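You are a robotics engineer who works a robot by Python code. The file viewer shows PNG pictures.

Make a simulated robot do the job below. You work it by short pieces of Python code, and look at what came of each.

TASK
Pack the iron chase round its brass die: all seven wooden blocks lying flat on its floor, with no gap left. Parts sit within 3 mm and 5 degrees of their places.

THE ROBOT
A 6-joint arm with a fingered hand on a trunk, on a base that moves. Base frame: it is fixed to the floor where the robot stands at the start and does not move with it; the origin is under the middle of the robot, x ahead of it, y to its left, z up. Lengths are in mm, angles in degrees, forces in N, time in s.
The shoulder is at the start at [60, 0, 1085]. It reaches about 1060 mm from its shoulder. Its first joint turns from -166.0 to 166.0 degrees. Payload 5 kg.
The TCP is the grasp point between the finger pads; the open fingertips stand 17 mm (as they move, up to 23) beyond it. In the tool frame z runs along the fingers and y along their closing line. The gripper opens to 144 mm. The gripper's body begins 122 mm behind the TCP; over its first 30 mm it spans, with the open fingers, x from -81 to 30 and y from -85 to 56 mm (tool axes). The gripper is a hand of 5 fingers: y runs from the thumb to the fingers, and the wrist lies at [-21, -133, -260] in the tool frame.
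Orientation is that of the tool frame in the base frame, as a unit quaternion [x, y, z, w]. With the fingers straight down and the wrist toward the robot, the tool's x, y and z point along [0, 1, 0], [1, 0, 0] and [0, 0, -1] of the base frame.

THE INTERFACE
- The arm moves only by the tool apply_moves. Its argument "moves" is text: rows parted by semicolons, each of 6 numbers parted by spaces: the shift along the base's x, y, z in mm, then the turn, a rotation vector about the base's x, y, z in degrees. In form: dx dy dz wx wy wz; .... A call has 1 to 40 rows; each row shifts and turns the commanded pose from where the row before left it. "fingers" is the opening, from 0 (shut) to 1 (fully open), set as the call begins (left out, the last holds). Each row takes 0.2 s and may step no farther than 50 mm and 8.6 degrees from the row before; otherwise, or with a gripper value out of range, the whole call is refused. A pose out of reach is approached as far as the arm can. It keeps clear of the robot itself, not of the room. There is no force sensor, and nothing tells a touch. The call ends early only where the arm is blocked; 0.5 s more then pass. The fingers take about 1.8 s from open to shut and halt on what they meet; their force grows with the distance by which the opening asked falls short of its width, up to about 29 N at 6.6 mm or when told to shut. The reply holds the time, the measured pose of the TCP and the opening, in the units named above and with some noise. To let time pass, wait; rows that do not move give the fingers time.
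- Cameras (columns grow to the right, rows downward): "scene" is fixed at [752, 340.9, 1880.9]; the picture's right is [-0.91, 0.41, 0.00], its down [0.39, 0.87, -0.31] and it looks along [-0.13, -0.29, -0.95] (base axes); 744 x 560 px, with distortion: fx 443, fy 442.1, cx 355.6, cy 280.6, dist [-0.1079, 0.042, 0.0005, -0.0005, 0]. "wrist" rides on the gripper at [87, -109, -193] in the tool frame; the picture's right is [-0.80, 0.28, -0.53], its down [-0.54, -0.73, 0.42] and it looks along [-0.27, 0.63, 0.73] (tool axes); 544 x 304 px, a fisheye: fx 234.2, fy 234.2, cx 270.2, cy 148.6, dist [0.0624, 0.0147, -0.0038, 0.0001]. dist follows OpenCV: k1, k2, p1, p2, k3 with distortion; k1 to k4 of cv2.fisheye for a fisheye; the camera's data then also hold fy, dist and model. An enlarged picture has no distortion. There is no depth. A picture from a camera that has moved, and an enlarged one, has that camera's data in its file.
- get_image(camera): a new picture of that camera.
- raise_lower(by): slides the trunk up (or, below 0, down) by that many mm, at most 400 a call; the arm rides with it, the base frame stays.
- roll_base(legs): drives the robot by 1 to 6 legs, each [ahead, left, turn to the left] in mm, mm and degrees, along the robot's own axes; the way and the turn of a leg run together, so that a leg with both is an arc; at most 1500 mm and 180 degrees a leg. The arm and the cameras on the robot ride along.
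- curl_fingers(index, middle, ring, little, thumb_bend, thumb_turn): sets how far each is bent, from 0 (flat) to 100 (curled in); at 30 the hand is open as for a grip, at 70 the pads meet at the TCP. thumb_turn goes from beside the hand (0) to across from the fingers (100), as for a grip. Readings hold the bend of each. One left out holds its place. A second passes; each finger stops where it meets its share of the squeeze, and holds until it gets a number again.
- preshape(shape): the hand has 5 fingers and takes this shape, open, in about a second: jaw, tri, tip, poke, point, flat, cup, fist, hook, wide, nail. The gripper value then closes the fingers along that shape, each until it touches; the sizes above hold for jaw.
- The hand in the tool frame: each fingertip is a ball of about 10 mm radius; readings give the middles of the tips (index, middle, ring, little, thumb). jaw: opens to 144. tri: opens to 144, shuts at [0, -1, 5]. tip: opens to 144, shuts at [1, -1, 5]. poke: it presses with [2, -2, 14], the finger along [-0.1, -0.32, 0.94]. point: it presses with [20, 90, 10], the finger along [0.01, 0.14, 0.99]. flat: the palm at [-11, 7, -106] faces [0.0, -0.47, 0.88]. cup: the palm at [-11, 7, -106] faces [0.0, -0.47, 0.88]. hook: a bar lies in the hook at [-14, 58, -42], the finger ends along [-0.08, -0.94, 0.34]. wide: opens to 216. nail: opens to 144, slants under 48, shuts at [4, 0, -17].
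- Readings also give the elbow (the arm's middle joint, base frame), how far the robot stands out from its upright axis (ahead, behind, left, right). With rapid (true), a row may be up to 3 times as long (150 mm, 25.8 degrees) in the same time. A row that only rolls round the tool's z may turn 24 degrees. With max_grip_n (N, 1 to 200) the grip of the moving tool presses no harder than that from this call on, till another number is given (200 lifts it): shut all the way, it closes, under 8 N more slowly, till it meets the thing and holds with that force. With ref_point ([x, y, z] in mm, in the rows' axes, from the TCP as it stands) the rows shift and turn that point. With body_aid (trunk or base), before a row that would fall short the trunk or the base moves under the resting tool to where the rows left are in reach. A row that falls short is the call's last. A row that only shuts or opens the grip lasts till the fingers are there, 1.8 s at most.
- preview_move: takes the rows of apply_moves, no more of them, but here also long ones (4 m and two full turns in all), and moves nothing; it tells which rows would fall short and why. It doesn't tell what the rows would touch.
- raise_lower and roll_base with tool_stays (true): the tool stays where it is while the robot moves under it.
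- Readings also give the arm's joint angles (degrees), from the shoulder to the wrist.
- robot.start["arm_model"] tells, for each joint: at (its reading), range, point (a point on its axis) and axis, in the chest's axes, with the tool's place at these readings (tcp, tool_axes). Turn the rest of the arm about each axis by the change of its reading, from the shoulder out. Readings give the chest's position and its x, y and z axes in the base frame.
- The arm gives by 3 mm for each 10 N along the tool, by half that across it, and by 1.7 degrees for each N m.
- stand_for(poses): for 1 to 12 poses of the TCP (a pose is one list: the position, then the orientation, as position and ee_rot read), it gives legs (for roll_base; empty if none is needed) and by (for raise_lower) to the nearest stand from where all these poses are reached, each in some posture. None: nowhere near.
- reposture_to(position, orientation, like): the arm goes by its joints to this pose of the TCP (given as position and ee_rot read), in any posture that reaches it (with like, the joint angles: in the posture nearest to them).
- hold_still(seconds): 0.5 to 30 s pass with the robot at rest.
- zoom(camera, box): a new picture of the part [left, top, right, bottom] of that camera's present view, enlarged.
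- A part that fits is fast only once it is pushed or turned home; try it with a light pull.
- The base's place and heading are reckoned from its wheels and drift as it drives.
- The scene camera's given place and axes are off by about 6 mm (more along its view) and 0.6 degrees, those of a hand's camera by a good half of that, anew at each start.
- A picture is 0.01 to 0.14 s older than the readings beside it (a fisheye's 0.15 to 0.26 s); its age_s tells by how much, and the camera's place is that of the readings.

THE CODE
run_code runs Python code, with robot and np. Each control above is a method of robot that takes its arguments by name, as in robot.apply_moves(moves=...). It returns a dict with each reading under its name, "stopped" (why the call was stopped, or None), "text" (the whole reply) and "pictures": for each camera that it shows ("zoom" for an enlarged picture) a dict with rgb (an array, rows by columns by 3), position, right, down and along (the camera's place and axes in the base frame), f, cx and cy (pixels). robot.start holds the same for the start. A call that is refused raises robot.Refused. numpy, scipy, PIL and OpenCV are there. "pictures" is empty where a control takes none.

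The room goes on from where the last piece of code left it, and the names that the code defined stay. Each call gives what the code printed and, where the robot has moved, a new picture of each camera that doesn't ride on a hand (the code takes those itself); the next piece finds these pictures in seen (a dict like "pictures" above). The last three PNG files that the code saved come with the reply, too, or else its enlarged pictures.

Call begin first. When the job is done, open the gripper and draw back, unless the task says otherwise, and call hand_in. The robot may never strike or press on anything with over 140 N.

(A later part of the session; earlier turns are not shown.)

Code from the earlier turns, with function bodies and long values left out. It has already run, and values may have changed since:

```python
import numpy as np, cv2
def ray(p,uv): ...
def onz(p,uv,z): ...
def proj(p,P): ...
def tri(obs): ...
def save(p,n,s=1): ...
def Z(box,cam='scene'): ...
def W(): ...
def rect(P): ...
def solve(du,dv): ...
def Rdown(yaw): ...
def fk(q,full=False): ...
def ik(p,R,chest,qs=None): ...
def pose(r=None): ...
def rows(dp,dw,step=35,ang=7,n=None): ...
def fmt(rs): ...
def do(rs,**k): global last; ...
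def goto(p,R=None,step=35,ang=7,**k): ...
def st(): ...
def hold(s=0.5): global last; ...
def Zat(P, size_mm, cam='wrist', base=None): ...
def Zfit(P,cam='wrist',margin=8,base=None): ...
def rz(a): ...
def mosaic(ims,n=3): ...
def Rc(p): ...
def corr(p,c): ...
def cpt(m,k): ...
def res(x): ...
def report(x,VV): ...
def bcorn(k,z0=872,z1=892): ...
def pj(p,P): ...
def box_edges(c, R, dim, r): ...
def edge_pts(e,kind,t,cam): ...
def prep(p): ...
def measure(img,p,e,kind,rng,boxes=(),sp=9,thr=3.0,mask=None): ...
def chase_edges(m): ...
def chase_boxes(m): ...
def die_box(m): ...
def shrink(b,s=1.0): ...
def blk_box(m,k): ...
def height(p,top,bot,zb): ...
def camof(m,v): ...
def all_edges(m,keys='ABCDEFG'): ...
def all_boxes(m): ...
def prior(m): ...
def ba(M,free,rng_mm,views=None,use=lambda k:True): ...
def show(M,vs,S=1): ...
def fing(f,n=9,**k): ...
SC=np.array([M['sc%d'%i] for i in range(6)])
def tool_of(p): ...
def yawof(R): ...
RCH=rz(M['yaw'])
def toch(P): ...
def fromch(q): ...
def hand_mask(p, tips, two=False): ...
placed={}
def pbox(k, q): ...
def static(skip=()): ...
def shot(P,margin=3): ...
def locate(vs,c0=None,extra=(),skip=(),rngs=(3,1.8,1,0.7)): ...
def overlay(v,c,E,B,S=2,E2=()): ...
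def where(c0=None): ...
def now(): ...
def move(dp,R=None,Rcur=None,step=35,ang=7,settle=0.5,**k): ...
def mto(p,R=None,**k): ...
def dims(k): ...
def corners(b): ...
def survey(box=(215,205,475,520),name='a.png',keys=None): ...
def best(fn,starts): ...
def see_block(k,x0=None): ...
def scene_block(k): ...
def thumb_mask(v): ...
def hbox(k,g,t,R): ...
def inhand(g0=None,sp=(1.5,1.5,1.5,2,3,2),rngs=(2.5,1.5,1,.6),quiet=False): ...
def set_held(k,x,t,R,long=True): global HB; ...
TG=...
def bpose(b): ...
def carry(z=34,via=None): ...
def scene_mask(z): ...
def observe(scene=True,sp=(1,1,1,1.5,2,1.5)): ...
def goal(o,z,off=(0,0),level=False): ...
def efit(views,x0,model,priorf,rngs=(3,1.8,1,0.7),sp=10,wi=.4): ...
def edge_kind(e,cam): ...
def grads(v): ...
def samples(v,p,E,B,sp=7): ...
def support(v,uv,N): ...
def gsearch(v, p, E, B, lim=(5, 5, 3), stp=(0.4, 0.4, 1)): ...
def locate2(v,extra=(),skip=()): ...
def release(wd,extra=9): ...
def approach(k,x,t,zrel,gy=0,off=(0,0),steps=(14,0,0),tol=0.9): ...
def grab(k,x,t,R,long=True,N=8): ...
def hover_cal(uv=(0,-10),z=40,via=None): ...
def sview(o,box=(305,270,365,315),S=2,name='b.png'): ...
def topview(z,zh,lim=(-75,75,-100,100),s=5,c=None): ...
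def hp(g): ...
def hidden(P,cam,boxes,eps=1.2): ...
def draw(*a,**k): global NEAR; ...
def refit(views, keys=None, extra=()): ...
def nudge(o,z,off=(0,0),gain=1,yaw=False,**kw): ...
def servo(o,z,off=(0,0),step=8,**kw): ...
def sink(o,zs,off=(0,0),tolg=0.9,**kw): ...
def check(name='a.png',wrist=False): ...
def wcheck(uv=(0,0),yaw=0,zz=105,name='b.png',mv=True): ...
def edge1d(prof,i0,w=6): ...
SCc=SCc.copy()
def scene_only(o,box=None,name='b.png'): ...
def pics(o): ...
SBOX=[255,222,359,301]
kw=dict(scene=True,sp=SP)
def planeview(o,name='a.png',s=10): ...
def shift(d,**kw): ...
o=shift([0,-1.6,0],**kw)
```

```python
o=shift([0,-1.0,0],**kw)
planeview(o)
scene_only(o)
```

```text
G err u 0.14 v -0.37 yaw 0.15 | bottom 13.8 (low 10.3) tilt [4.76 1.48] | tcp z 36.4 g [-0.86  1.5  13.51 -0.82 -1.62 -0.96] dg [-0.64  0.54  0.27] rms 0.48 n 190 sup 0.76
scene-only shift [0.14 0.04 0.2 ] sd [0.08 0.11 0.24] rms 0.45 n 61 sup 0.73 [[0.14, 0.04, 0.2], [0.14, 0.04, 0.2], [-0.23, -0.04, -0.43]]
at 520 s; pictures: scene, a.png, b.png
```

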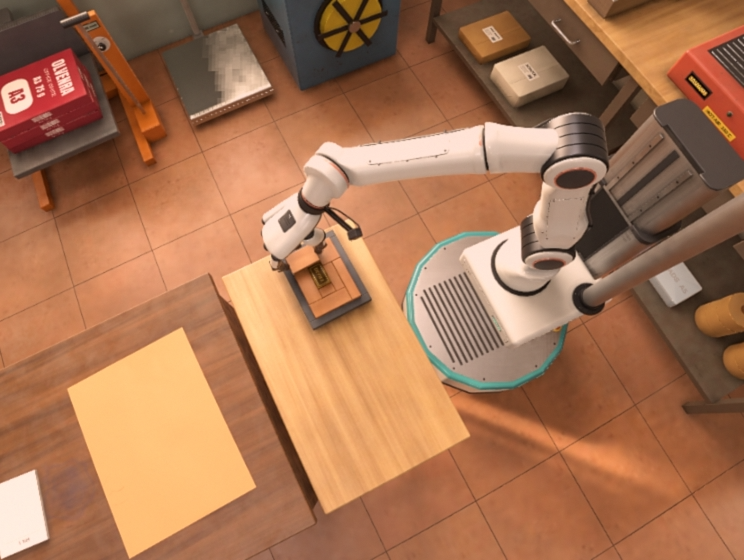

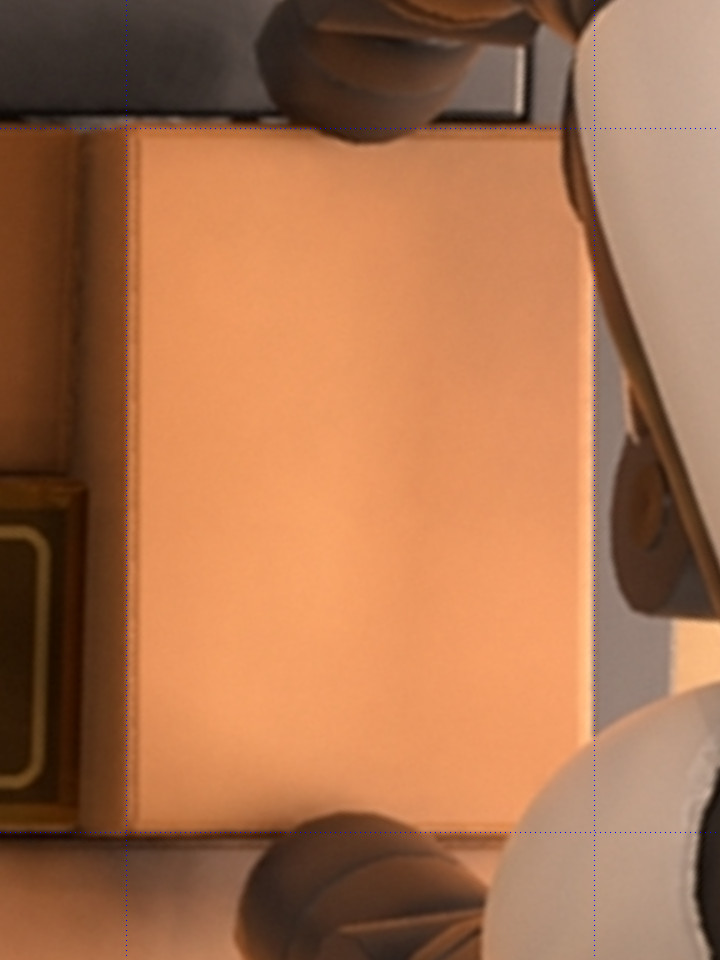

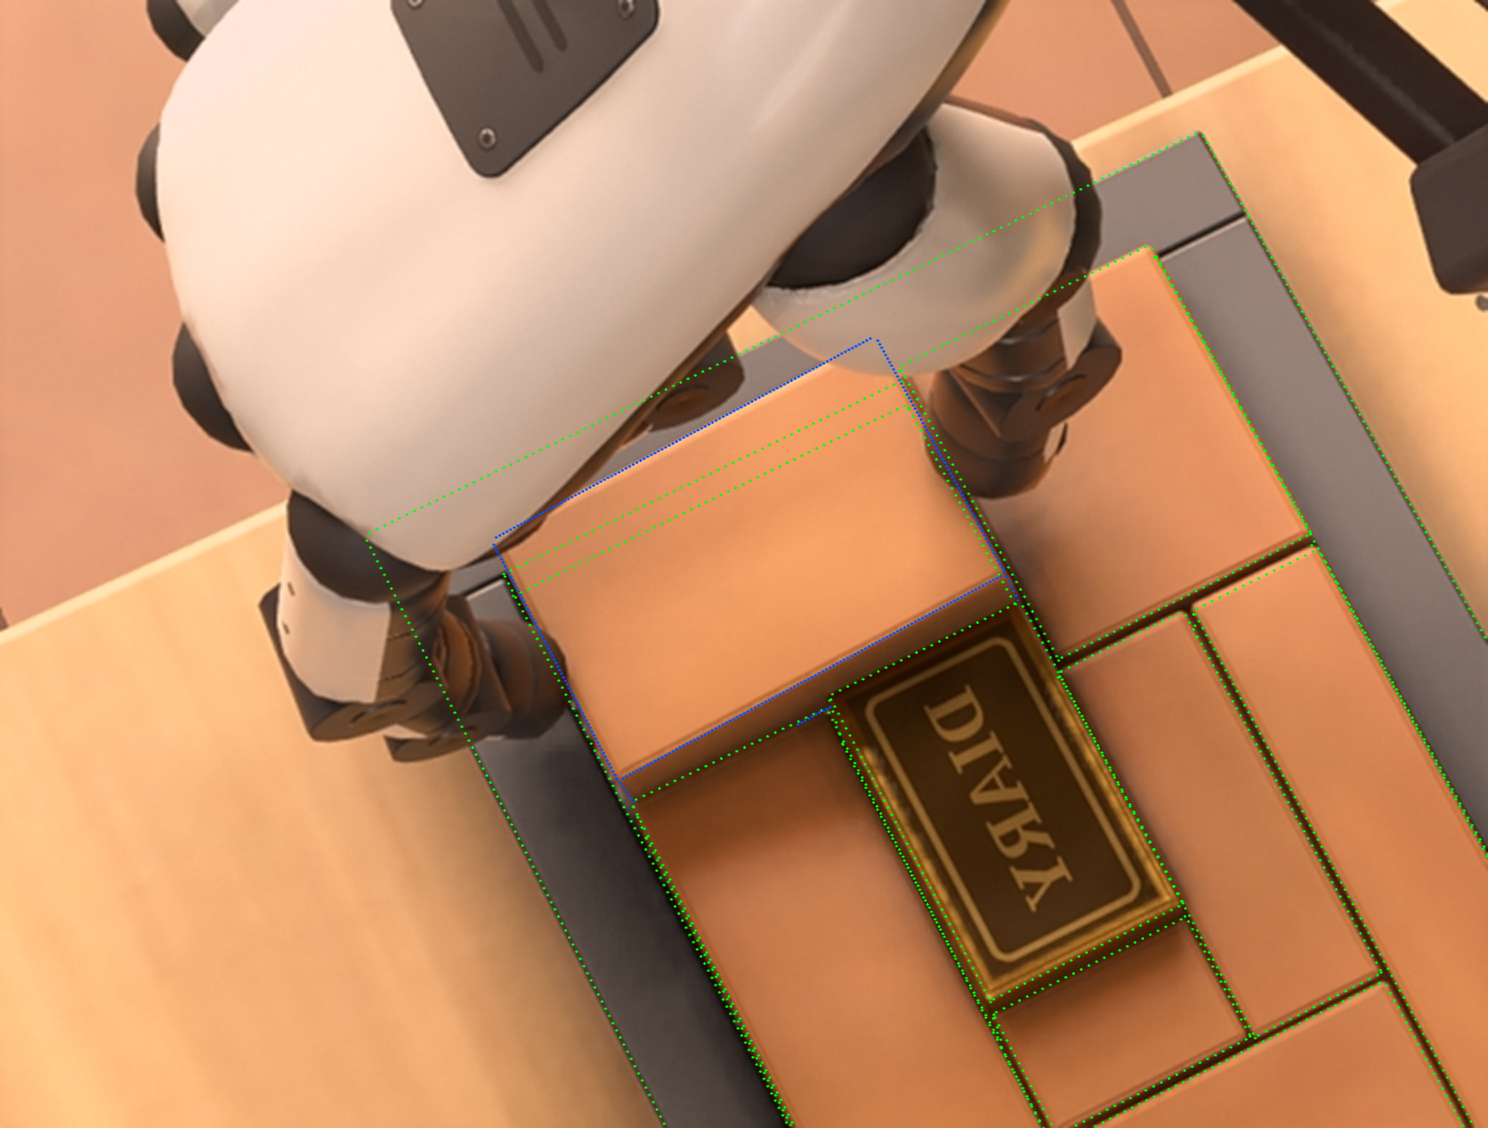

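```python
o=shift([0,-0.8,0],**kw)
print(toch(now()[0]) if isinstance(now(),tuple) else now())
scene_only(o)
```

```text
G err u -0.63 v -0.74 yaw -0.68 | bottom 14.0 (low 10.4) tilt [4.78 1.74] | tcp z 36.6 g [-0.51  1.57 13.42 -0.95 -1.89 -0.28] dg [-0.62  0.39  0.2 ] rms 0.51 n 190 sup 0.76
[ 21.05 -57.56  38.4 ]
scene-only shift [0.13 0.05 0.02] sd [0.08 0.1  0.23] rms 0.43 n 62 sup 0.74 [[0.13, 0.05, 0.02], [0.13, 0.05, 0.02], [-1.12, 0.01, 0.08]]
at 522 s; pictures: scene, b.png
```

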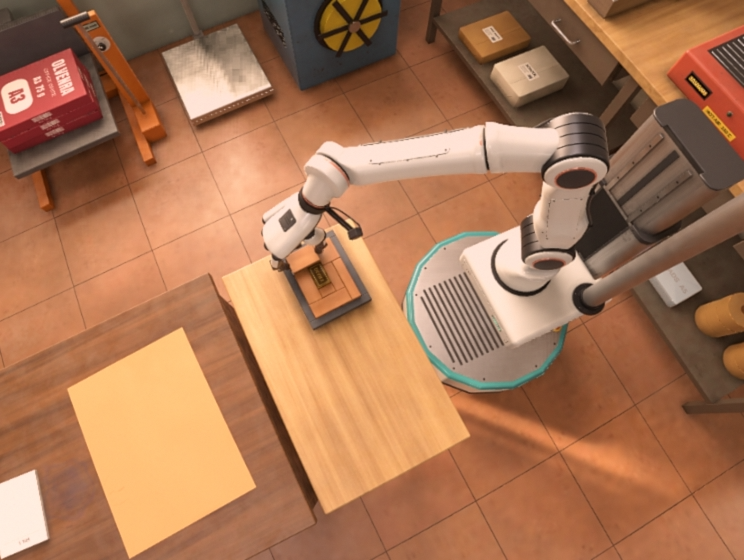

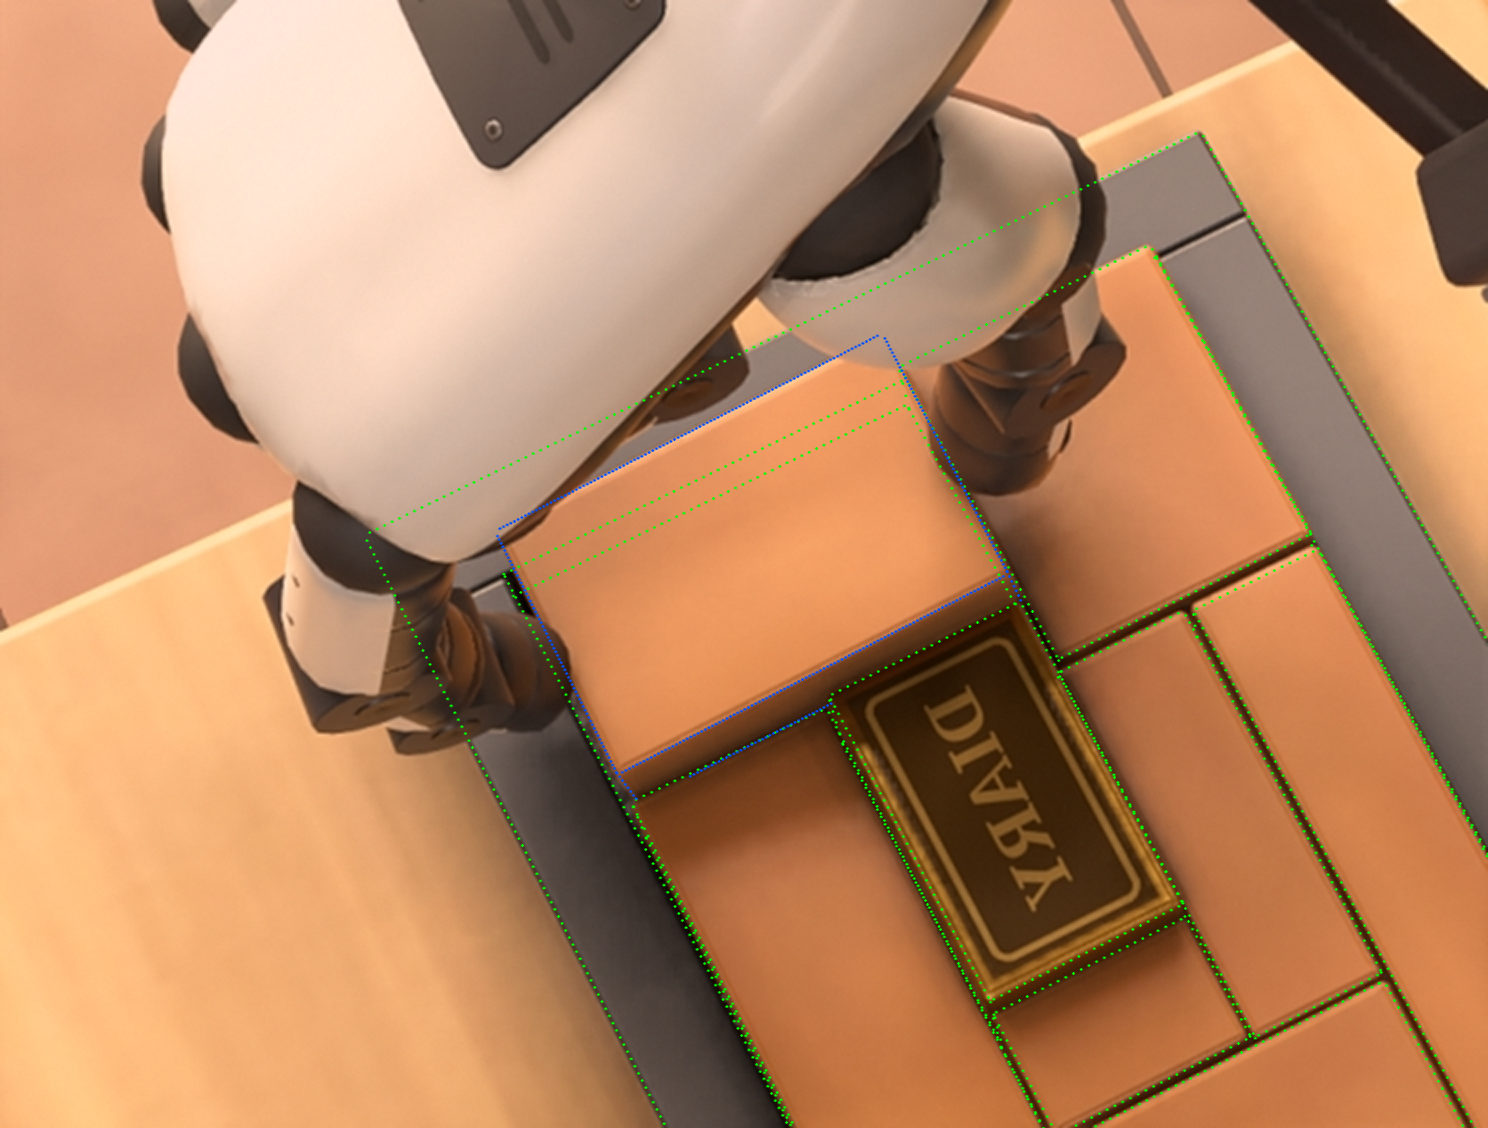

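```python
o=nudge(o,13.6,off=(0.3,-0.7),yaw=False,**kw)
scene_only(o)
```

```text
G err u -0.28 v -0.24 yaw 0.14 | bottom 14.0 (low 10.3) tilt [4.79 1.93] | tcp z 36.7 g [-1.01  1.66 13.5  -0.9  -2.13 -1.04] dg [-0.57  0.62  0.28] rms 0.52 n 192 sup 0.76
scene-only shift [ 0.19 -0.02  0.03] sd [0.08 0.11 0.24] rms 0.42 n 60 sup 0.72 [[0.19, -0.02, 0.03], [0.2, -0.02, -0.01], [-1.25, -0.07, -0.45]]
at 524 s; pictures: scene, b.png
```

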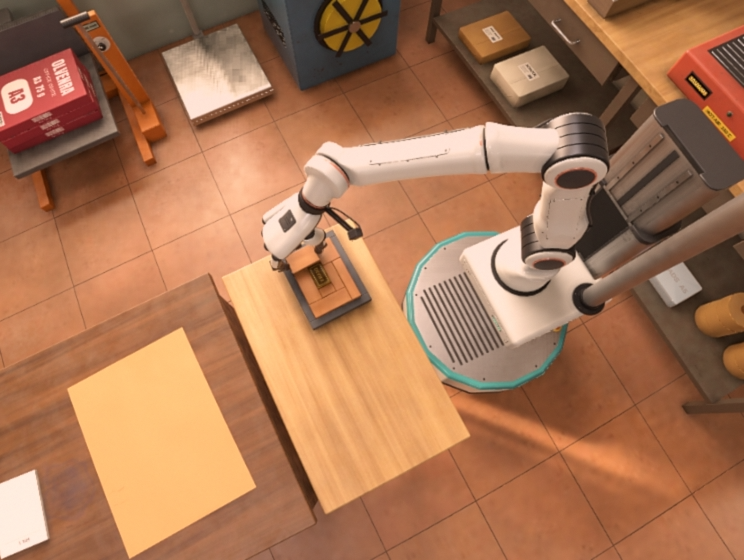

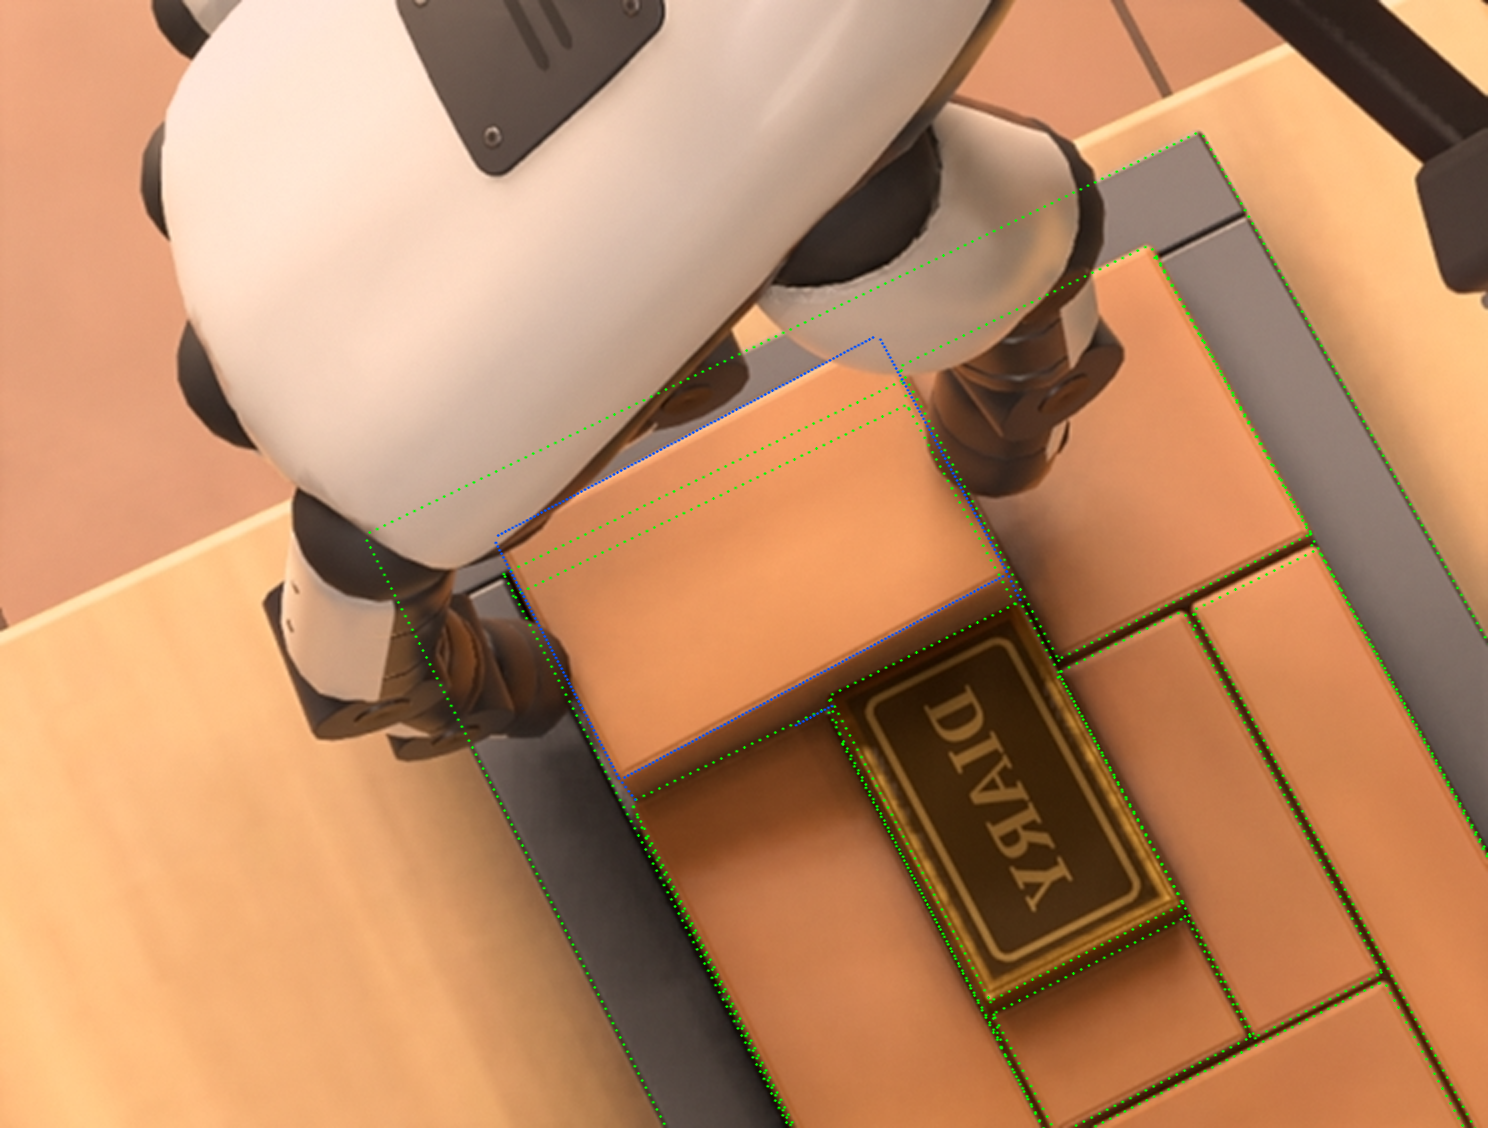

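```python
o=shift([0.3,-0.4,-2.0],**kw)
scene_only(o)
```

```text
G err u 0.33 v -0.26 yaw 0.06 | bottom 11.5 (low 7.9) tilt [4.65 2.01] | tcp z 34.2 g [-1.11  1.49 13.48 -0.92 -2.17 -0.95] dg [-0.09  0.31  0.09] rms 0.49 n 190 sup 0.76
scene-only shift [0.32 0.04 0.14] sd [0.08 0.11 0.26] rms 0.58 n 61 sup 0.73 [[0.32, 0.04, 0.14], [0.32, 0.04, 0.14], [-1.09, -0.04, -0.09]]
at 526 s; pictures: scene, b.png
```

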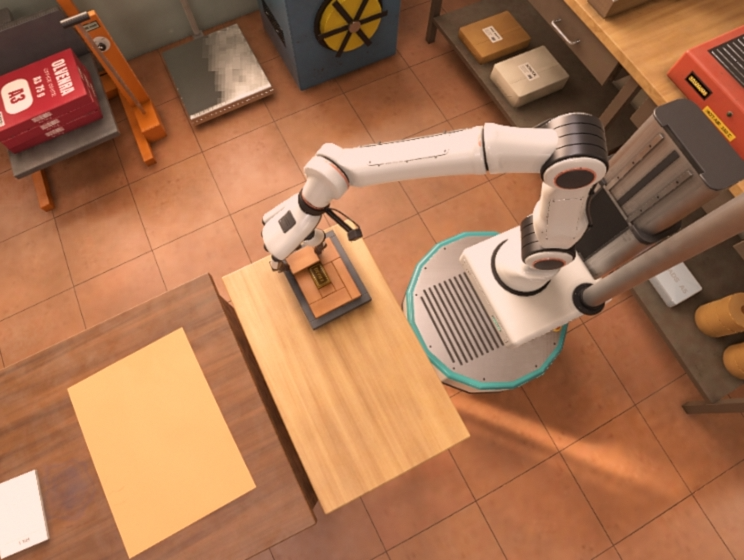

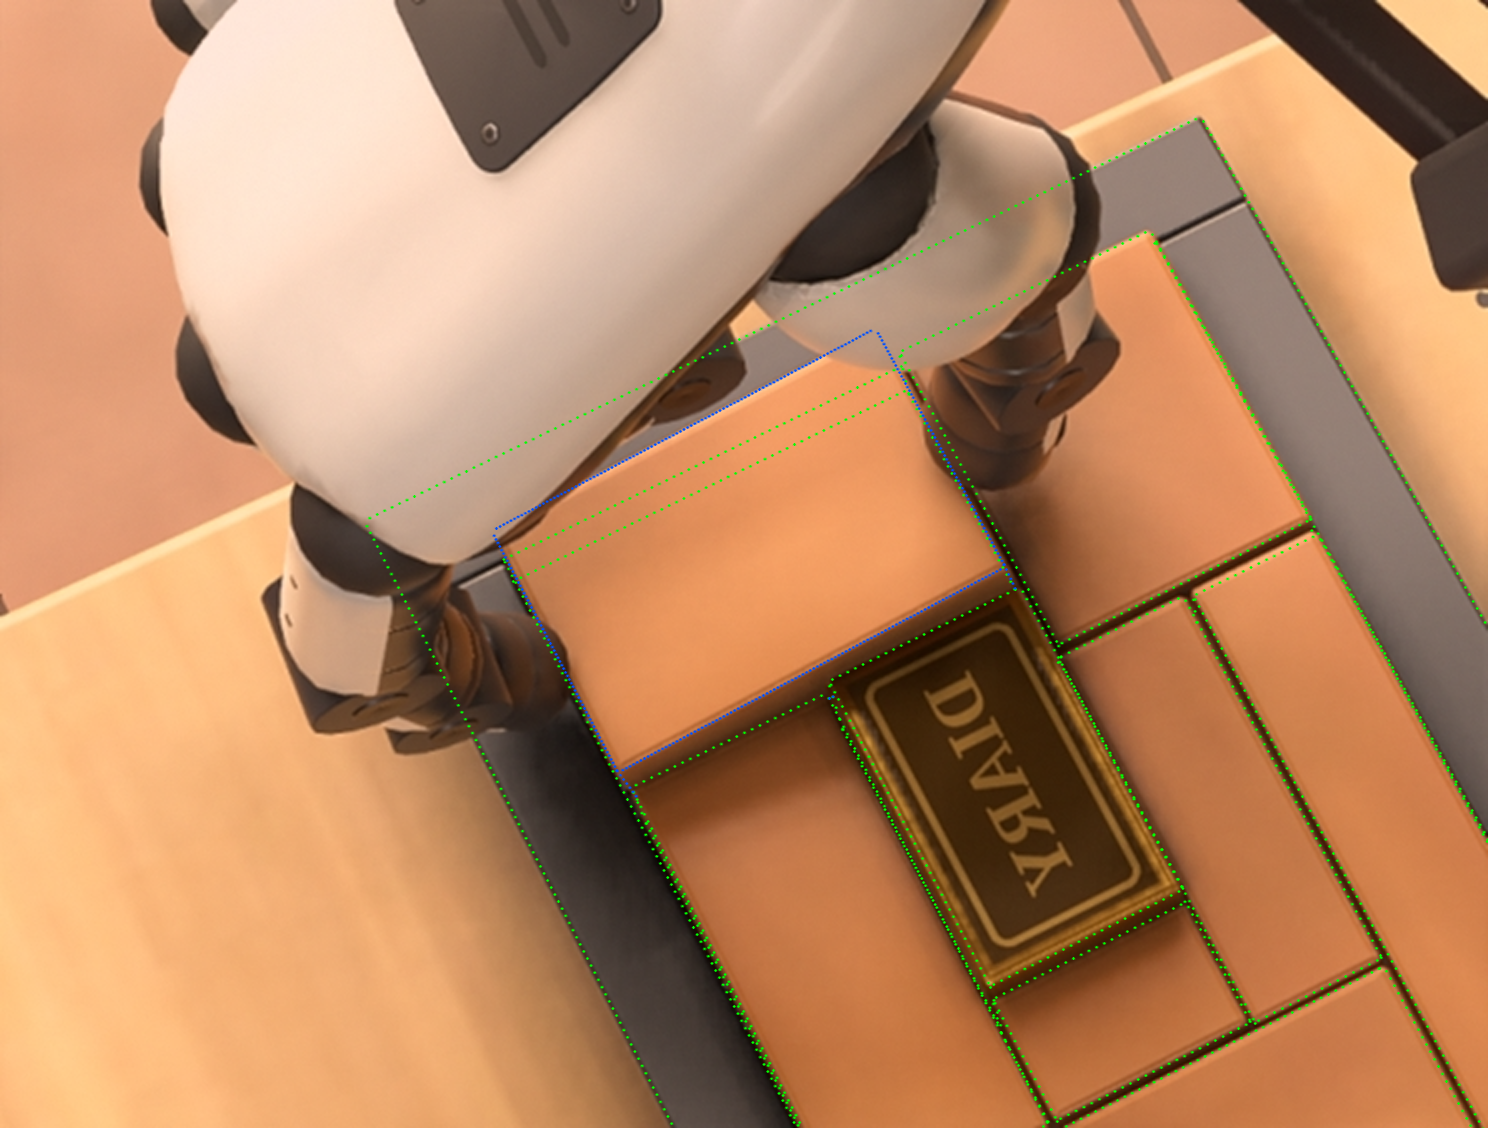

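```python
o=shift([0.0,-0.6,-1.5],**kw)
scene_only(o)
```

```text
G err u 1.05 v -0.29 yaw -0.13 | bottom 9.7 (low 6.4) tilt [4.74 1.19] | tcp z 32.3 g [-0.69  1.36 13.46 -0.94 -1.37 -0.8 ] dg [0.01 0.31 0.12] rms 0.48 n 193 sup 0.77
scene-only shift [ 0.17  0.01 -0.03] sd [0.08 0.1  0.24] rms 0.35 n 59 sup 0.73 [[0.17, 0.01, -0.03], [0.17, 0.01, -0.03], [-1.23, -0.0, 0.27]]
at 528 s; pictures: scene, b.png
```

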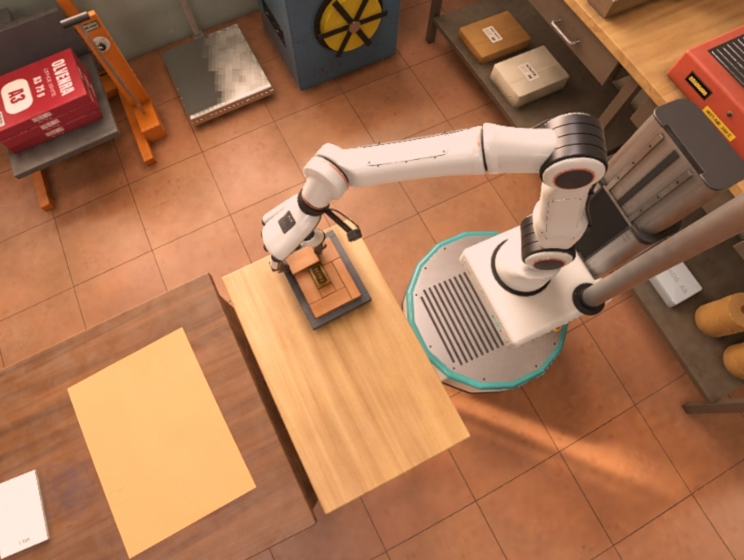

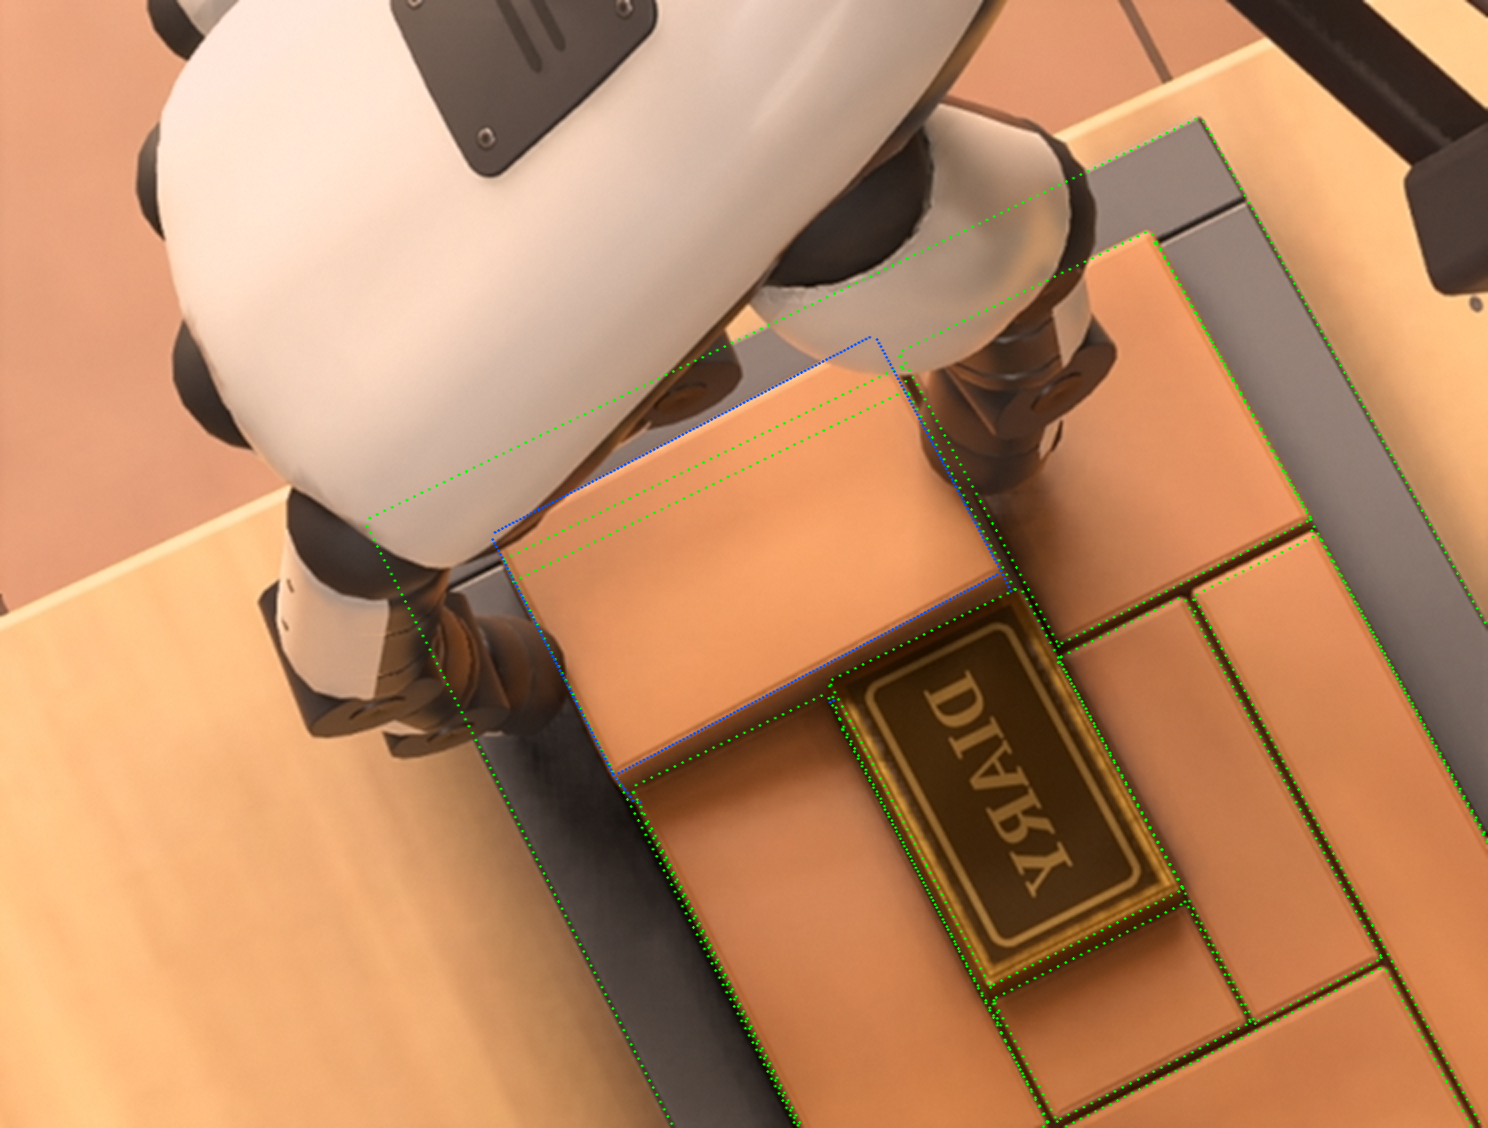

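```python
eG=o['e'].copy() if hasattr(o['e'],'copy') else np.array(o['e'])
print(eG)
release(70.5,extra=7)
hold(0.6)
move([0,0,75],step=8)
placed['G']=np.array(TG['G'])+np.array(eG)[:3]*np.array([0.5,0.5,1])
print(placed)
wcheck(uv=(10,-35),zz=95)
```

```text
[ 1.05 -0.29 -0.13]
released 78.1 [-0.8, 49.6, 5.8] [0.2, -50.0, 4.1]
{'E': array([ 6.1, 35.3,  0. ]), 'B': array([-23.3 ,  12.  ,  90.05]), 'F': array([41.95,  5.5 , 89.45]), 'C': array([12.7 , 65.6 , -0.15]), 'A': array([-47.5 ,  30.45,  89.8 ]), 'D': array([-36.15, -54.2 ,  90.1 ]), 'G': array([ 24.33, -59.54,  -0.13])}
E [ 6.1 35.3  0. ] vs target [ 0.1 -0.5  0. ] sd [2. 2. 2.] rms 0.00 n 3
B [-23.3   12.    90.05] vs target [0.3  0.   0.05] sd [2. 2. 2.] rms 0.00 n 3
F [41.69  5.5  89.68] vs target [-0.11 -0.5  -0.32] sd [0.18 2.   0.45] rms 0.06 n 14
C [12.33 65.52 -0.36] vs target [ 0.43  0.22 -0.36] sd [0.19 0.13 0.27] rms 0.12 n 23
A [-47.45  30.32  89.7 ] vs target [ 0.65  0.32 -0.3 ] sd [0.27 0.13 0.47] rms 0.54 n 33
D [-36.34 -54.24  89.85] vs target [-0.39 -0.94 -0.15] sd [0.29 0.15 0.54] rms 0.16 n 23
G [ 24.24 -59.72  -0.21] vs target [ 0.44 -0.32 -0.21] sd [0.21 0.17 0.43] rms 0.03 n 16
at 535 s; pictures: scene, b.png
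```

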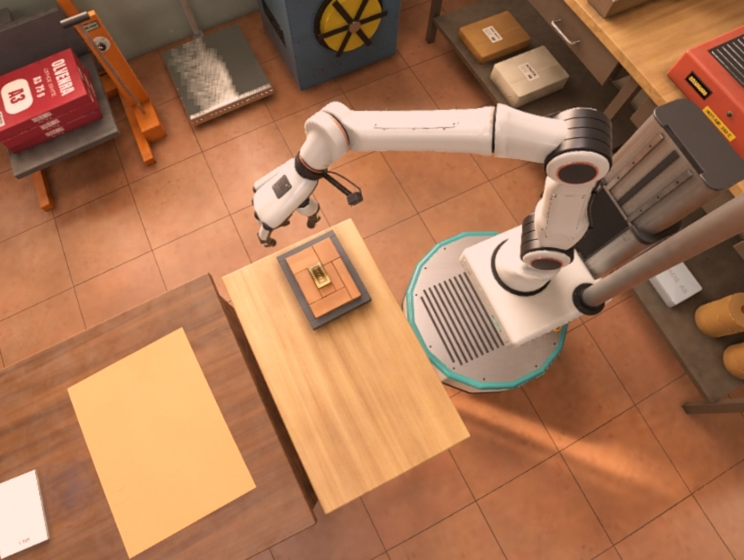

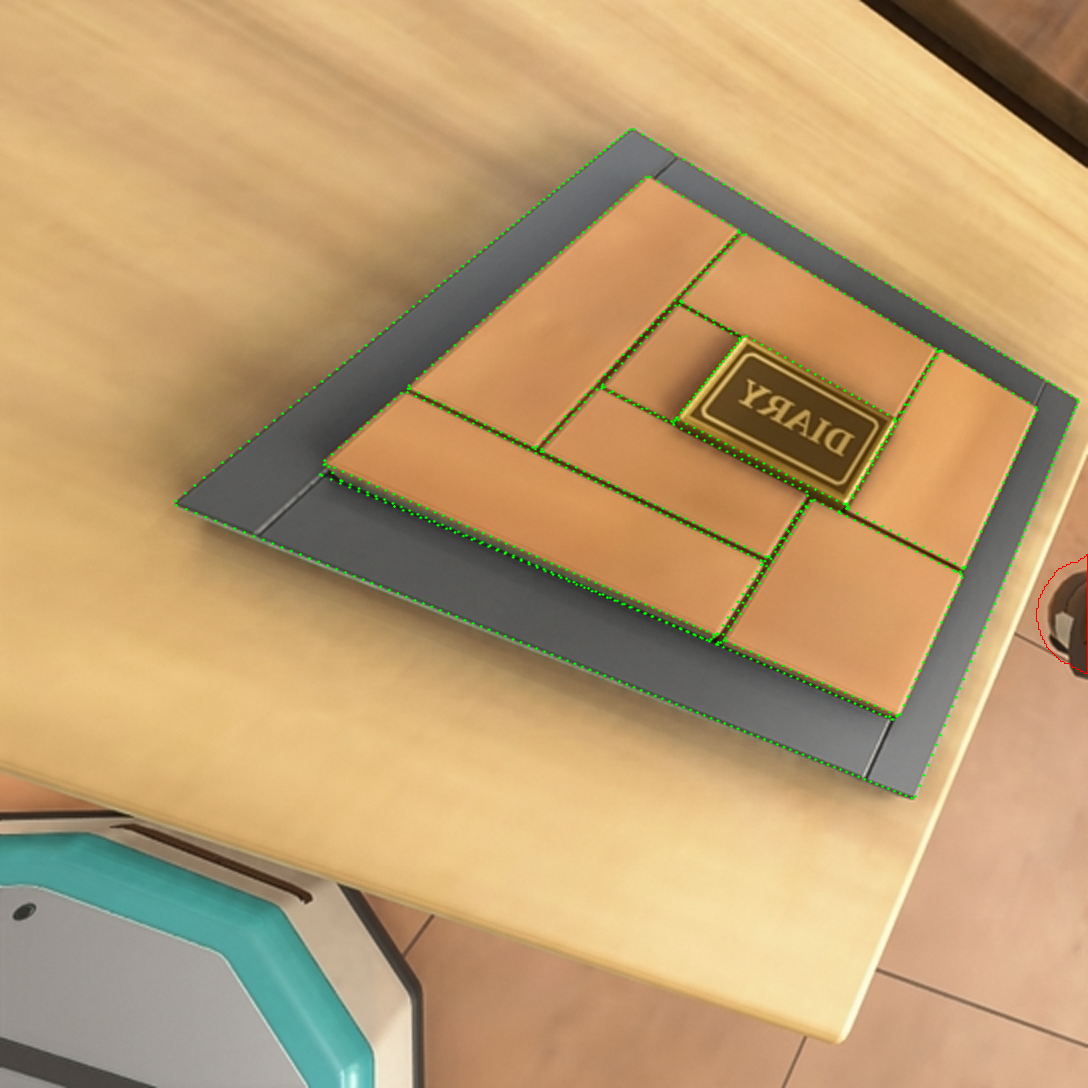

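```python
check()
z=robot.zoom(camera='scene',box=[264,222,384,336])
from PIL import Image
Image.fromarray(z['pictures']['zoom']['rgb']).save('c.png')
w=robot.get_image(camera='wrist')
im=w['pictures']['wrist']['rgb']
print(im.shape)
Image.fromarray(im).resize((im.shape[1]*2,im.shape[0]*2),Image.LANCZOS).save('b.png')
```

```text
E [ 6.1 35.3  0. ] vs target [ 0.1 -0.5  0. ] sd [2. 2. 2.] rms 0.00 n 3
B [-23.3   12.    90.05] vs target [0.3  0.   0.05] sd [2. 2. 2.] rms 0.00 n 3
F [42.04  5.5  89.76] vs target [ 0.24 -0.5  -0.24] sd [0.11 2.   0.27] rms 0.14 n 22
C [12.86 65.76 -0.1 ] vs target [ 0.96  0.46 -0.1 ] sd [0.11 0.28 0.44] rms 0.08 n 34
A [-47.56  30.75  89.86] vs target [ 0.54  0.75 -0.14] sd [0.11 0.12 0.21] rms 0.17 n 38
D [-36.17 -54.32  90.1 ] vs target [-0.22 -1.02  0.1 ] sd [0.11 0.11 0.31] rms 0.21 n 32
G [ 24.56 -59.6   -0.06] vs target [ 0.76 -0.2  -0.06] sd [0.11 0.12 0.28] rms 0.10 n 29
(304, 544, 3)
at 535 s; pictures: a.png, c.png, b.png
```

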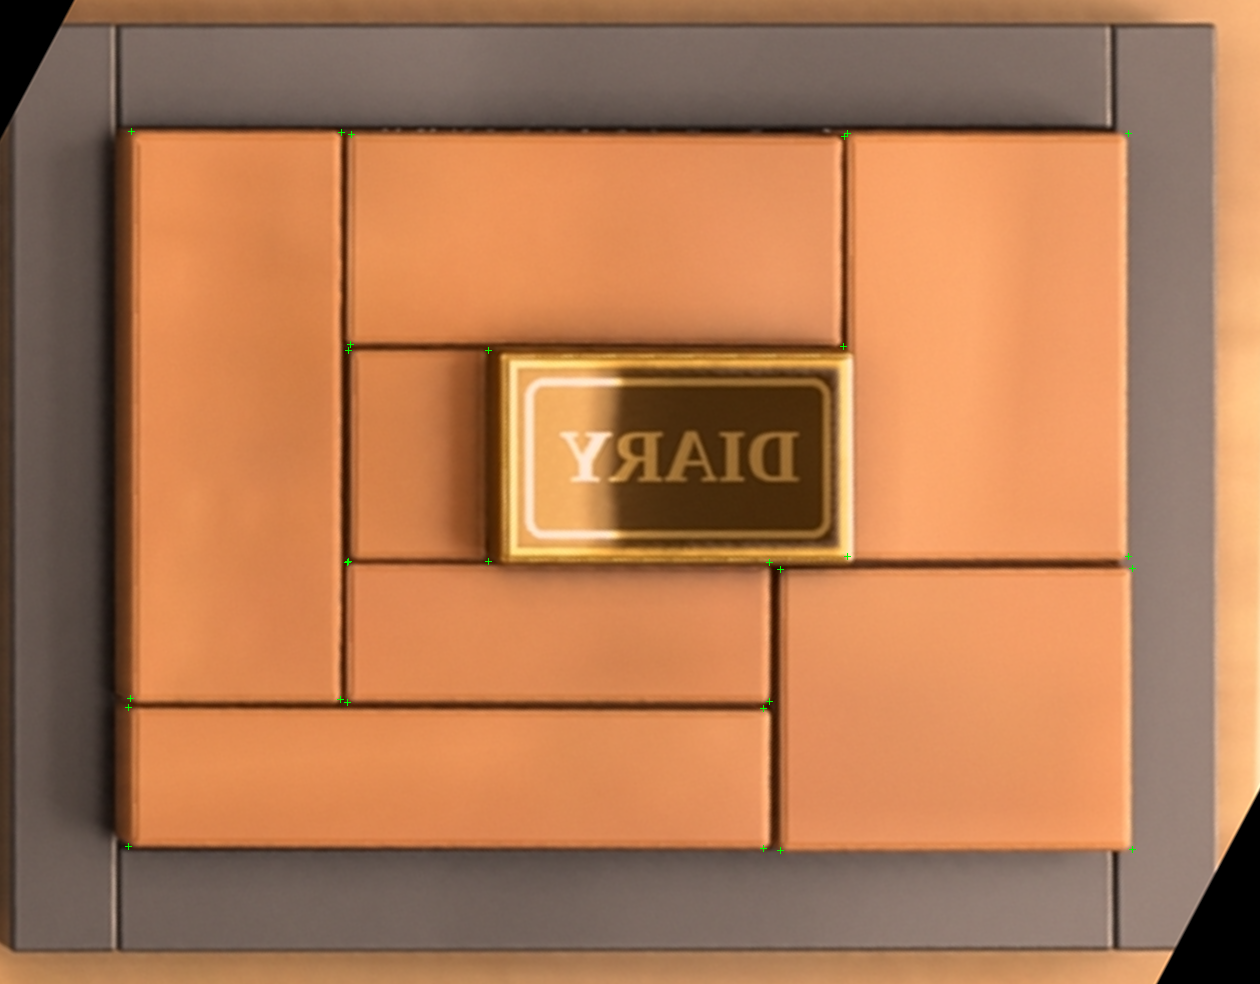

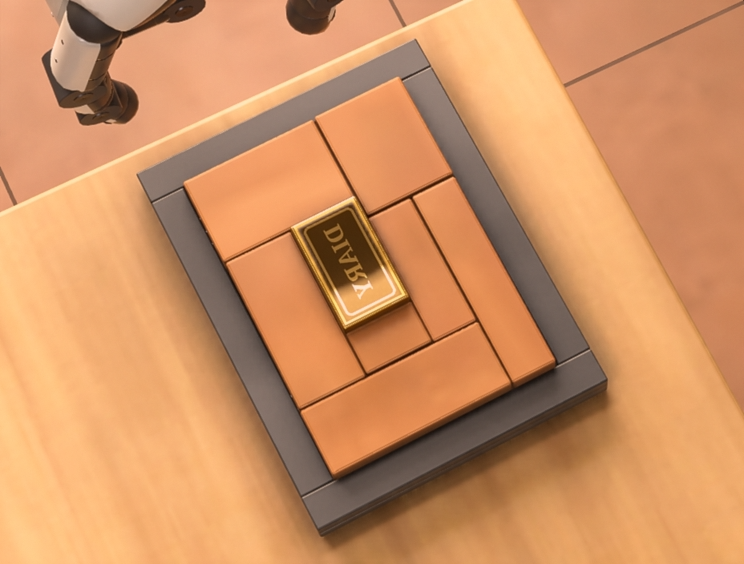

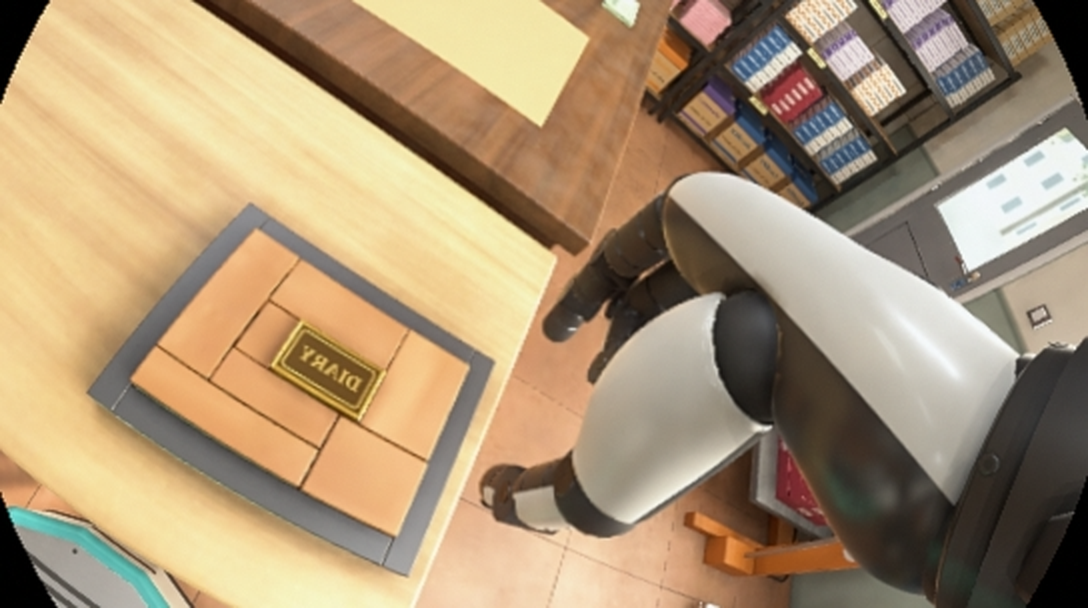

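```python
print(now())
move([0,0,70],step=15)
print(robot.preview_move(moves='-100 0 10 0 0 0')['text'][:300])
mto([580,-150,1050],Rdown(0))
r=robot.apply_moves(moves='0 0 0 0 0 0;0 0 0 0 0 0;0 0 0 0 0 0;0 0 0 0 0 0',fingers=1.0)
r=robot.hold_still(seconds=3)
print(r['text'][:600])
check()
z=robot.zoom(camera='scene',box=[264,222,384,336])
Image.fromarray(z['pictures']['zoom']['rgb']).save('c.png')
```

```text
(array([728.91, -97.69, 963.98]), array([[-0.07,  1.  , -0.  ],
       [ 1.  ,  0.07, -0.  ],
       [ 0.  , -0.  , -1.  ]]))
every row is in reach
fingertips at the last pose, as now bent (base frame): [[678.0, -94.0, 1037.0], [624.0, -109.0, 1110.0], [621.0, -132.0, 1121.0], [621.0, -149.0, 1131.0], [579.0, -100.0, 1039.0]]
time_s: 544.3
position: [581.1, -146.4, 1049.6]
ee_rot: [0.705, 0.709, 0.001, 0.001]
width: 140.4
shape: tip
bend: [31.0, 93.0, 95.0, 96.0, 30.0, 97.0]
fingertips: [[0.1, 79.3, 4.9], [-12.5, -5.6, -66.8], [-34.3, -10.5, -77.8], [-51.3, -12.4, -88.0], [0.5, -82.6, 3.5]]
joint angles: [51.4, -6.4, 0.0, 101.1, 10.7, 75.4, -81.6]
elbow: [190.2, 155.3, 1300.3]
trunk travel left (down, up): [-354.0, 236.0]
robot x, y, heading: [129.7, 155.8, 0.2]
stands out: [543.0, 319.0, 319.0, 389.0]
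chest position: [130.6, 152.3, 946.4]
chest axes: [[1.0, 0.0018, -0.0003], [-0.0018, 1.0, 0.0003], [0.0003, -0.000
E [ 6.1 35.3  0. ] vs target [ 0.1 -0.5  0. ] sd [2. 2. 2.] rms 0.00 n 3
B [-23.3   12.    90.05] vs target [0.3  0.   0.05] sd [2. 2. 2.] rms 0.00 n 3
F [42.02  5.5  89.73] vs target [ 0.22 -0.5  -0.27] sd [0.11 2.   0.27] rms 0.11 n 22
C [12.84 65.75 -0.1 ] vs target [ 0.94  0.45 -0.1 ] sd [0.11 0.28 0.44] rms 0.05 n 34
A [-47.52  30.77  89.86] vs target [ 0.58  0.77 -0.14] sd [0.11 0.12 0.21] rms 0.18 n 38
D [-36.17 -54.33  90.1 ] vs target [-0.22 -1.03  0.1 ] sd [0.1  0.11 0.3 ] rms 0.24 n 42
G [ 24.52 -59.6   -0.04] vs target [ 0.72 -0.2  -0.04] sd [0.11 0.12 0.28] rms 0.08 n 29
at 544 s; pictures: scene, a.png, c.png
```

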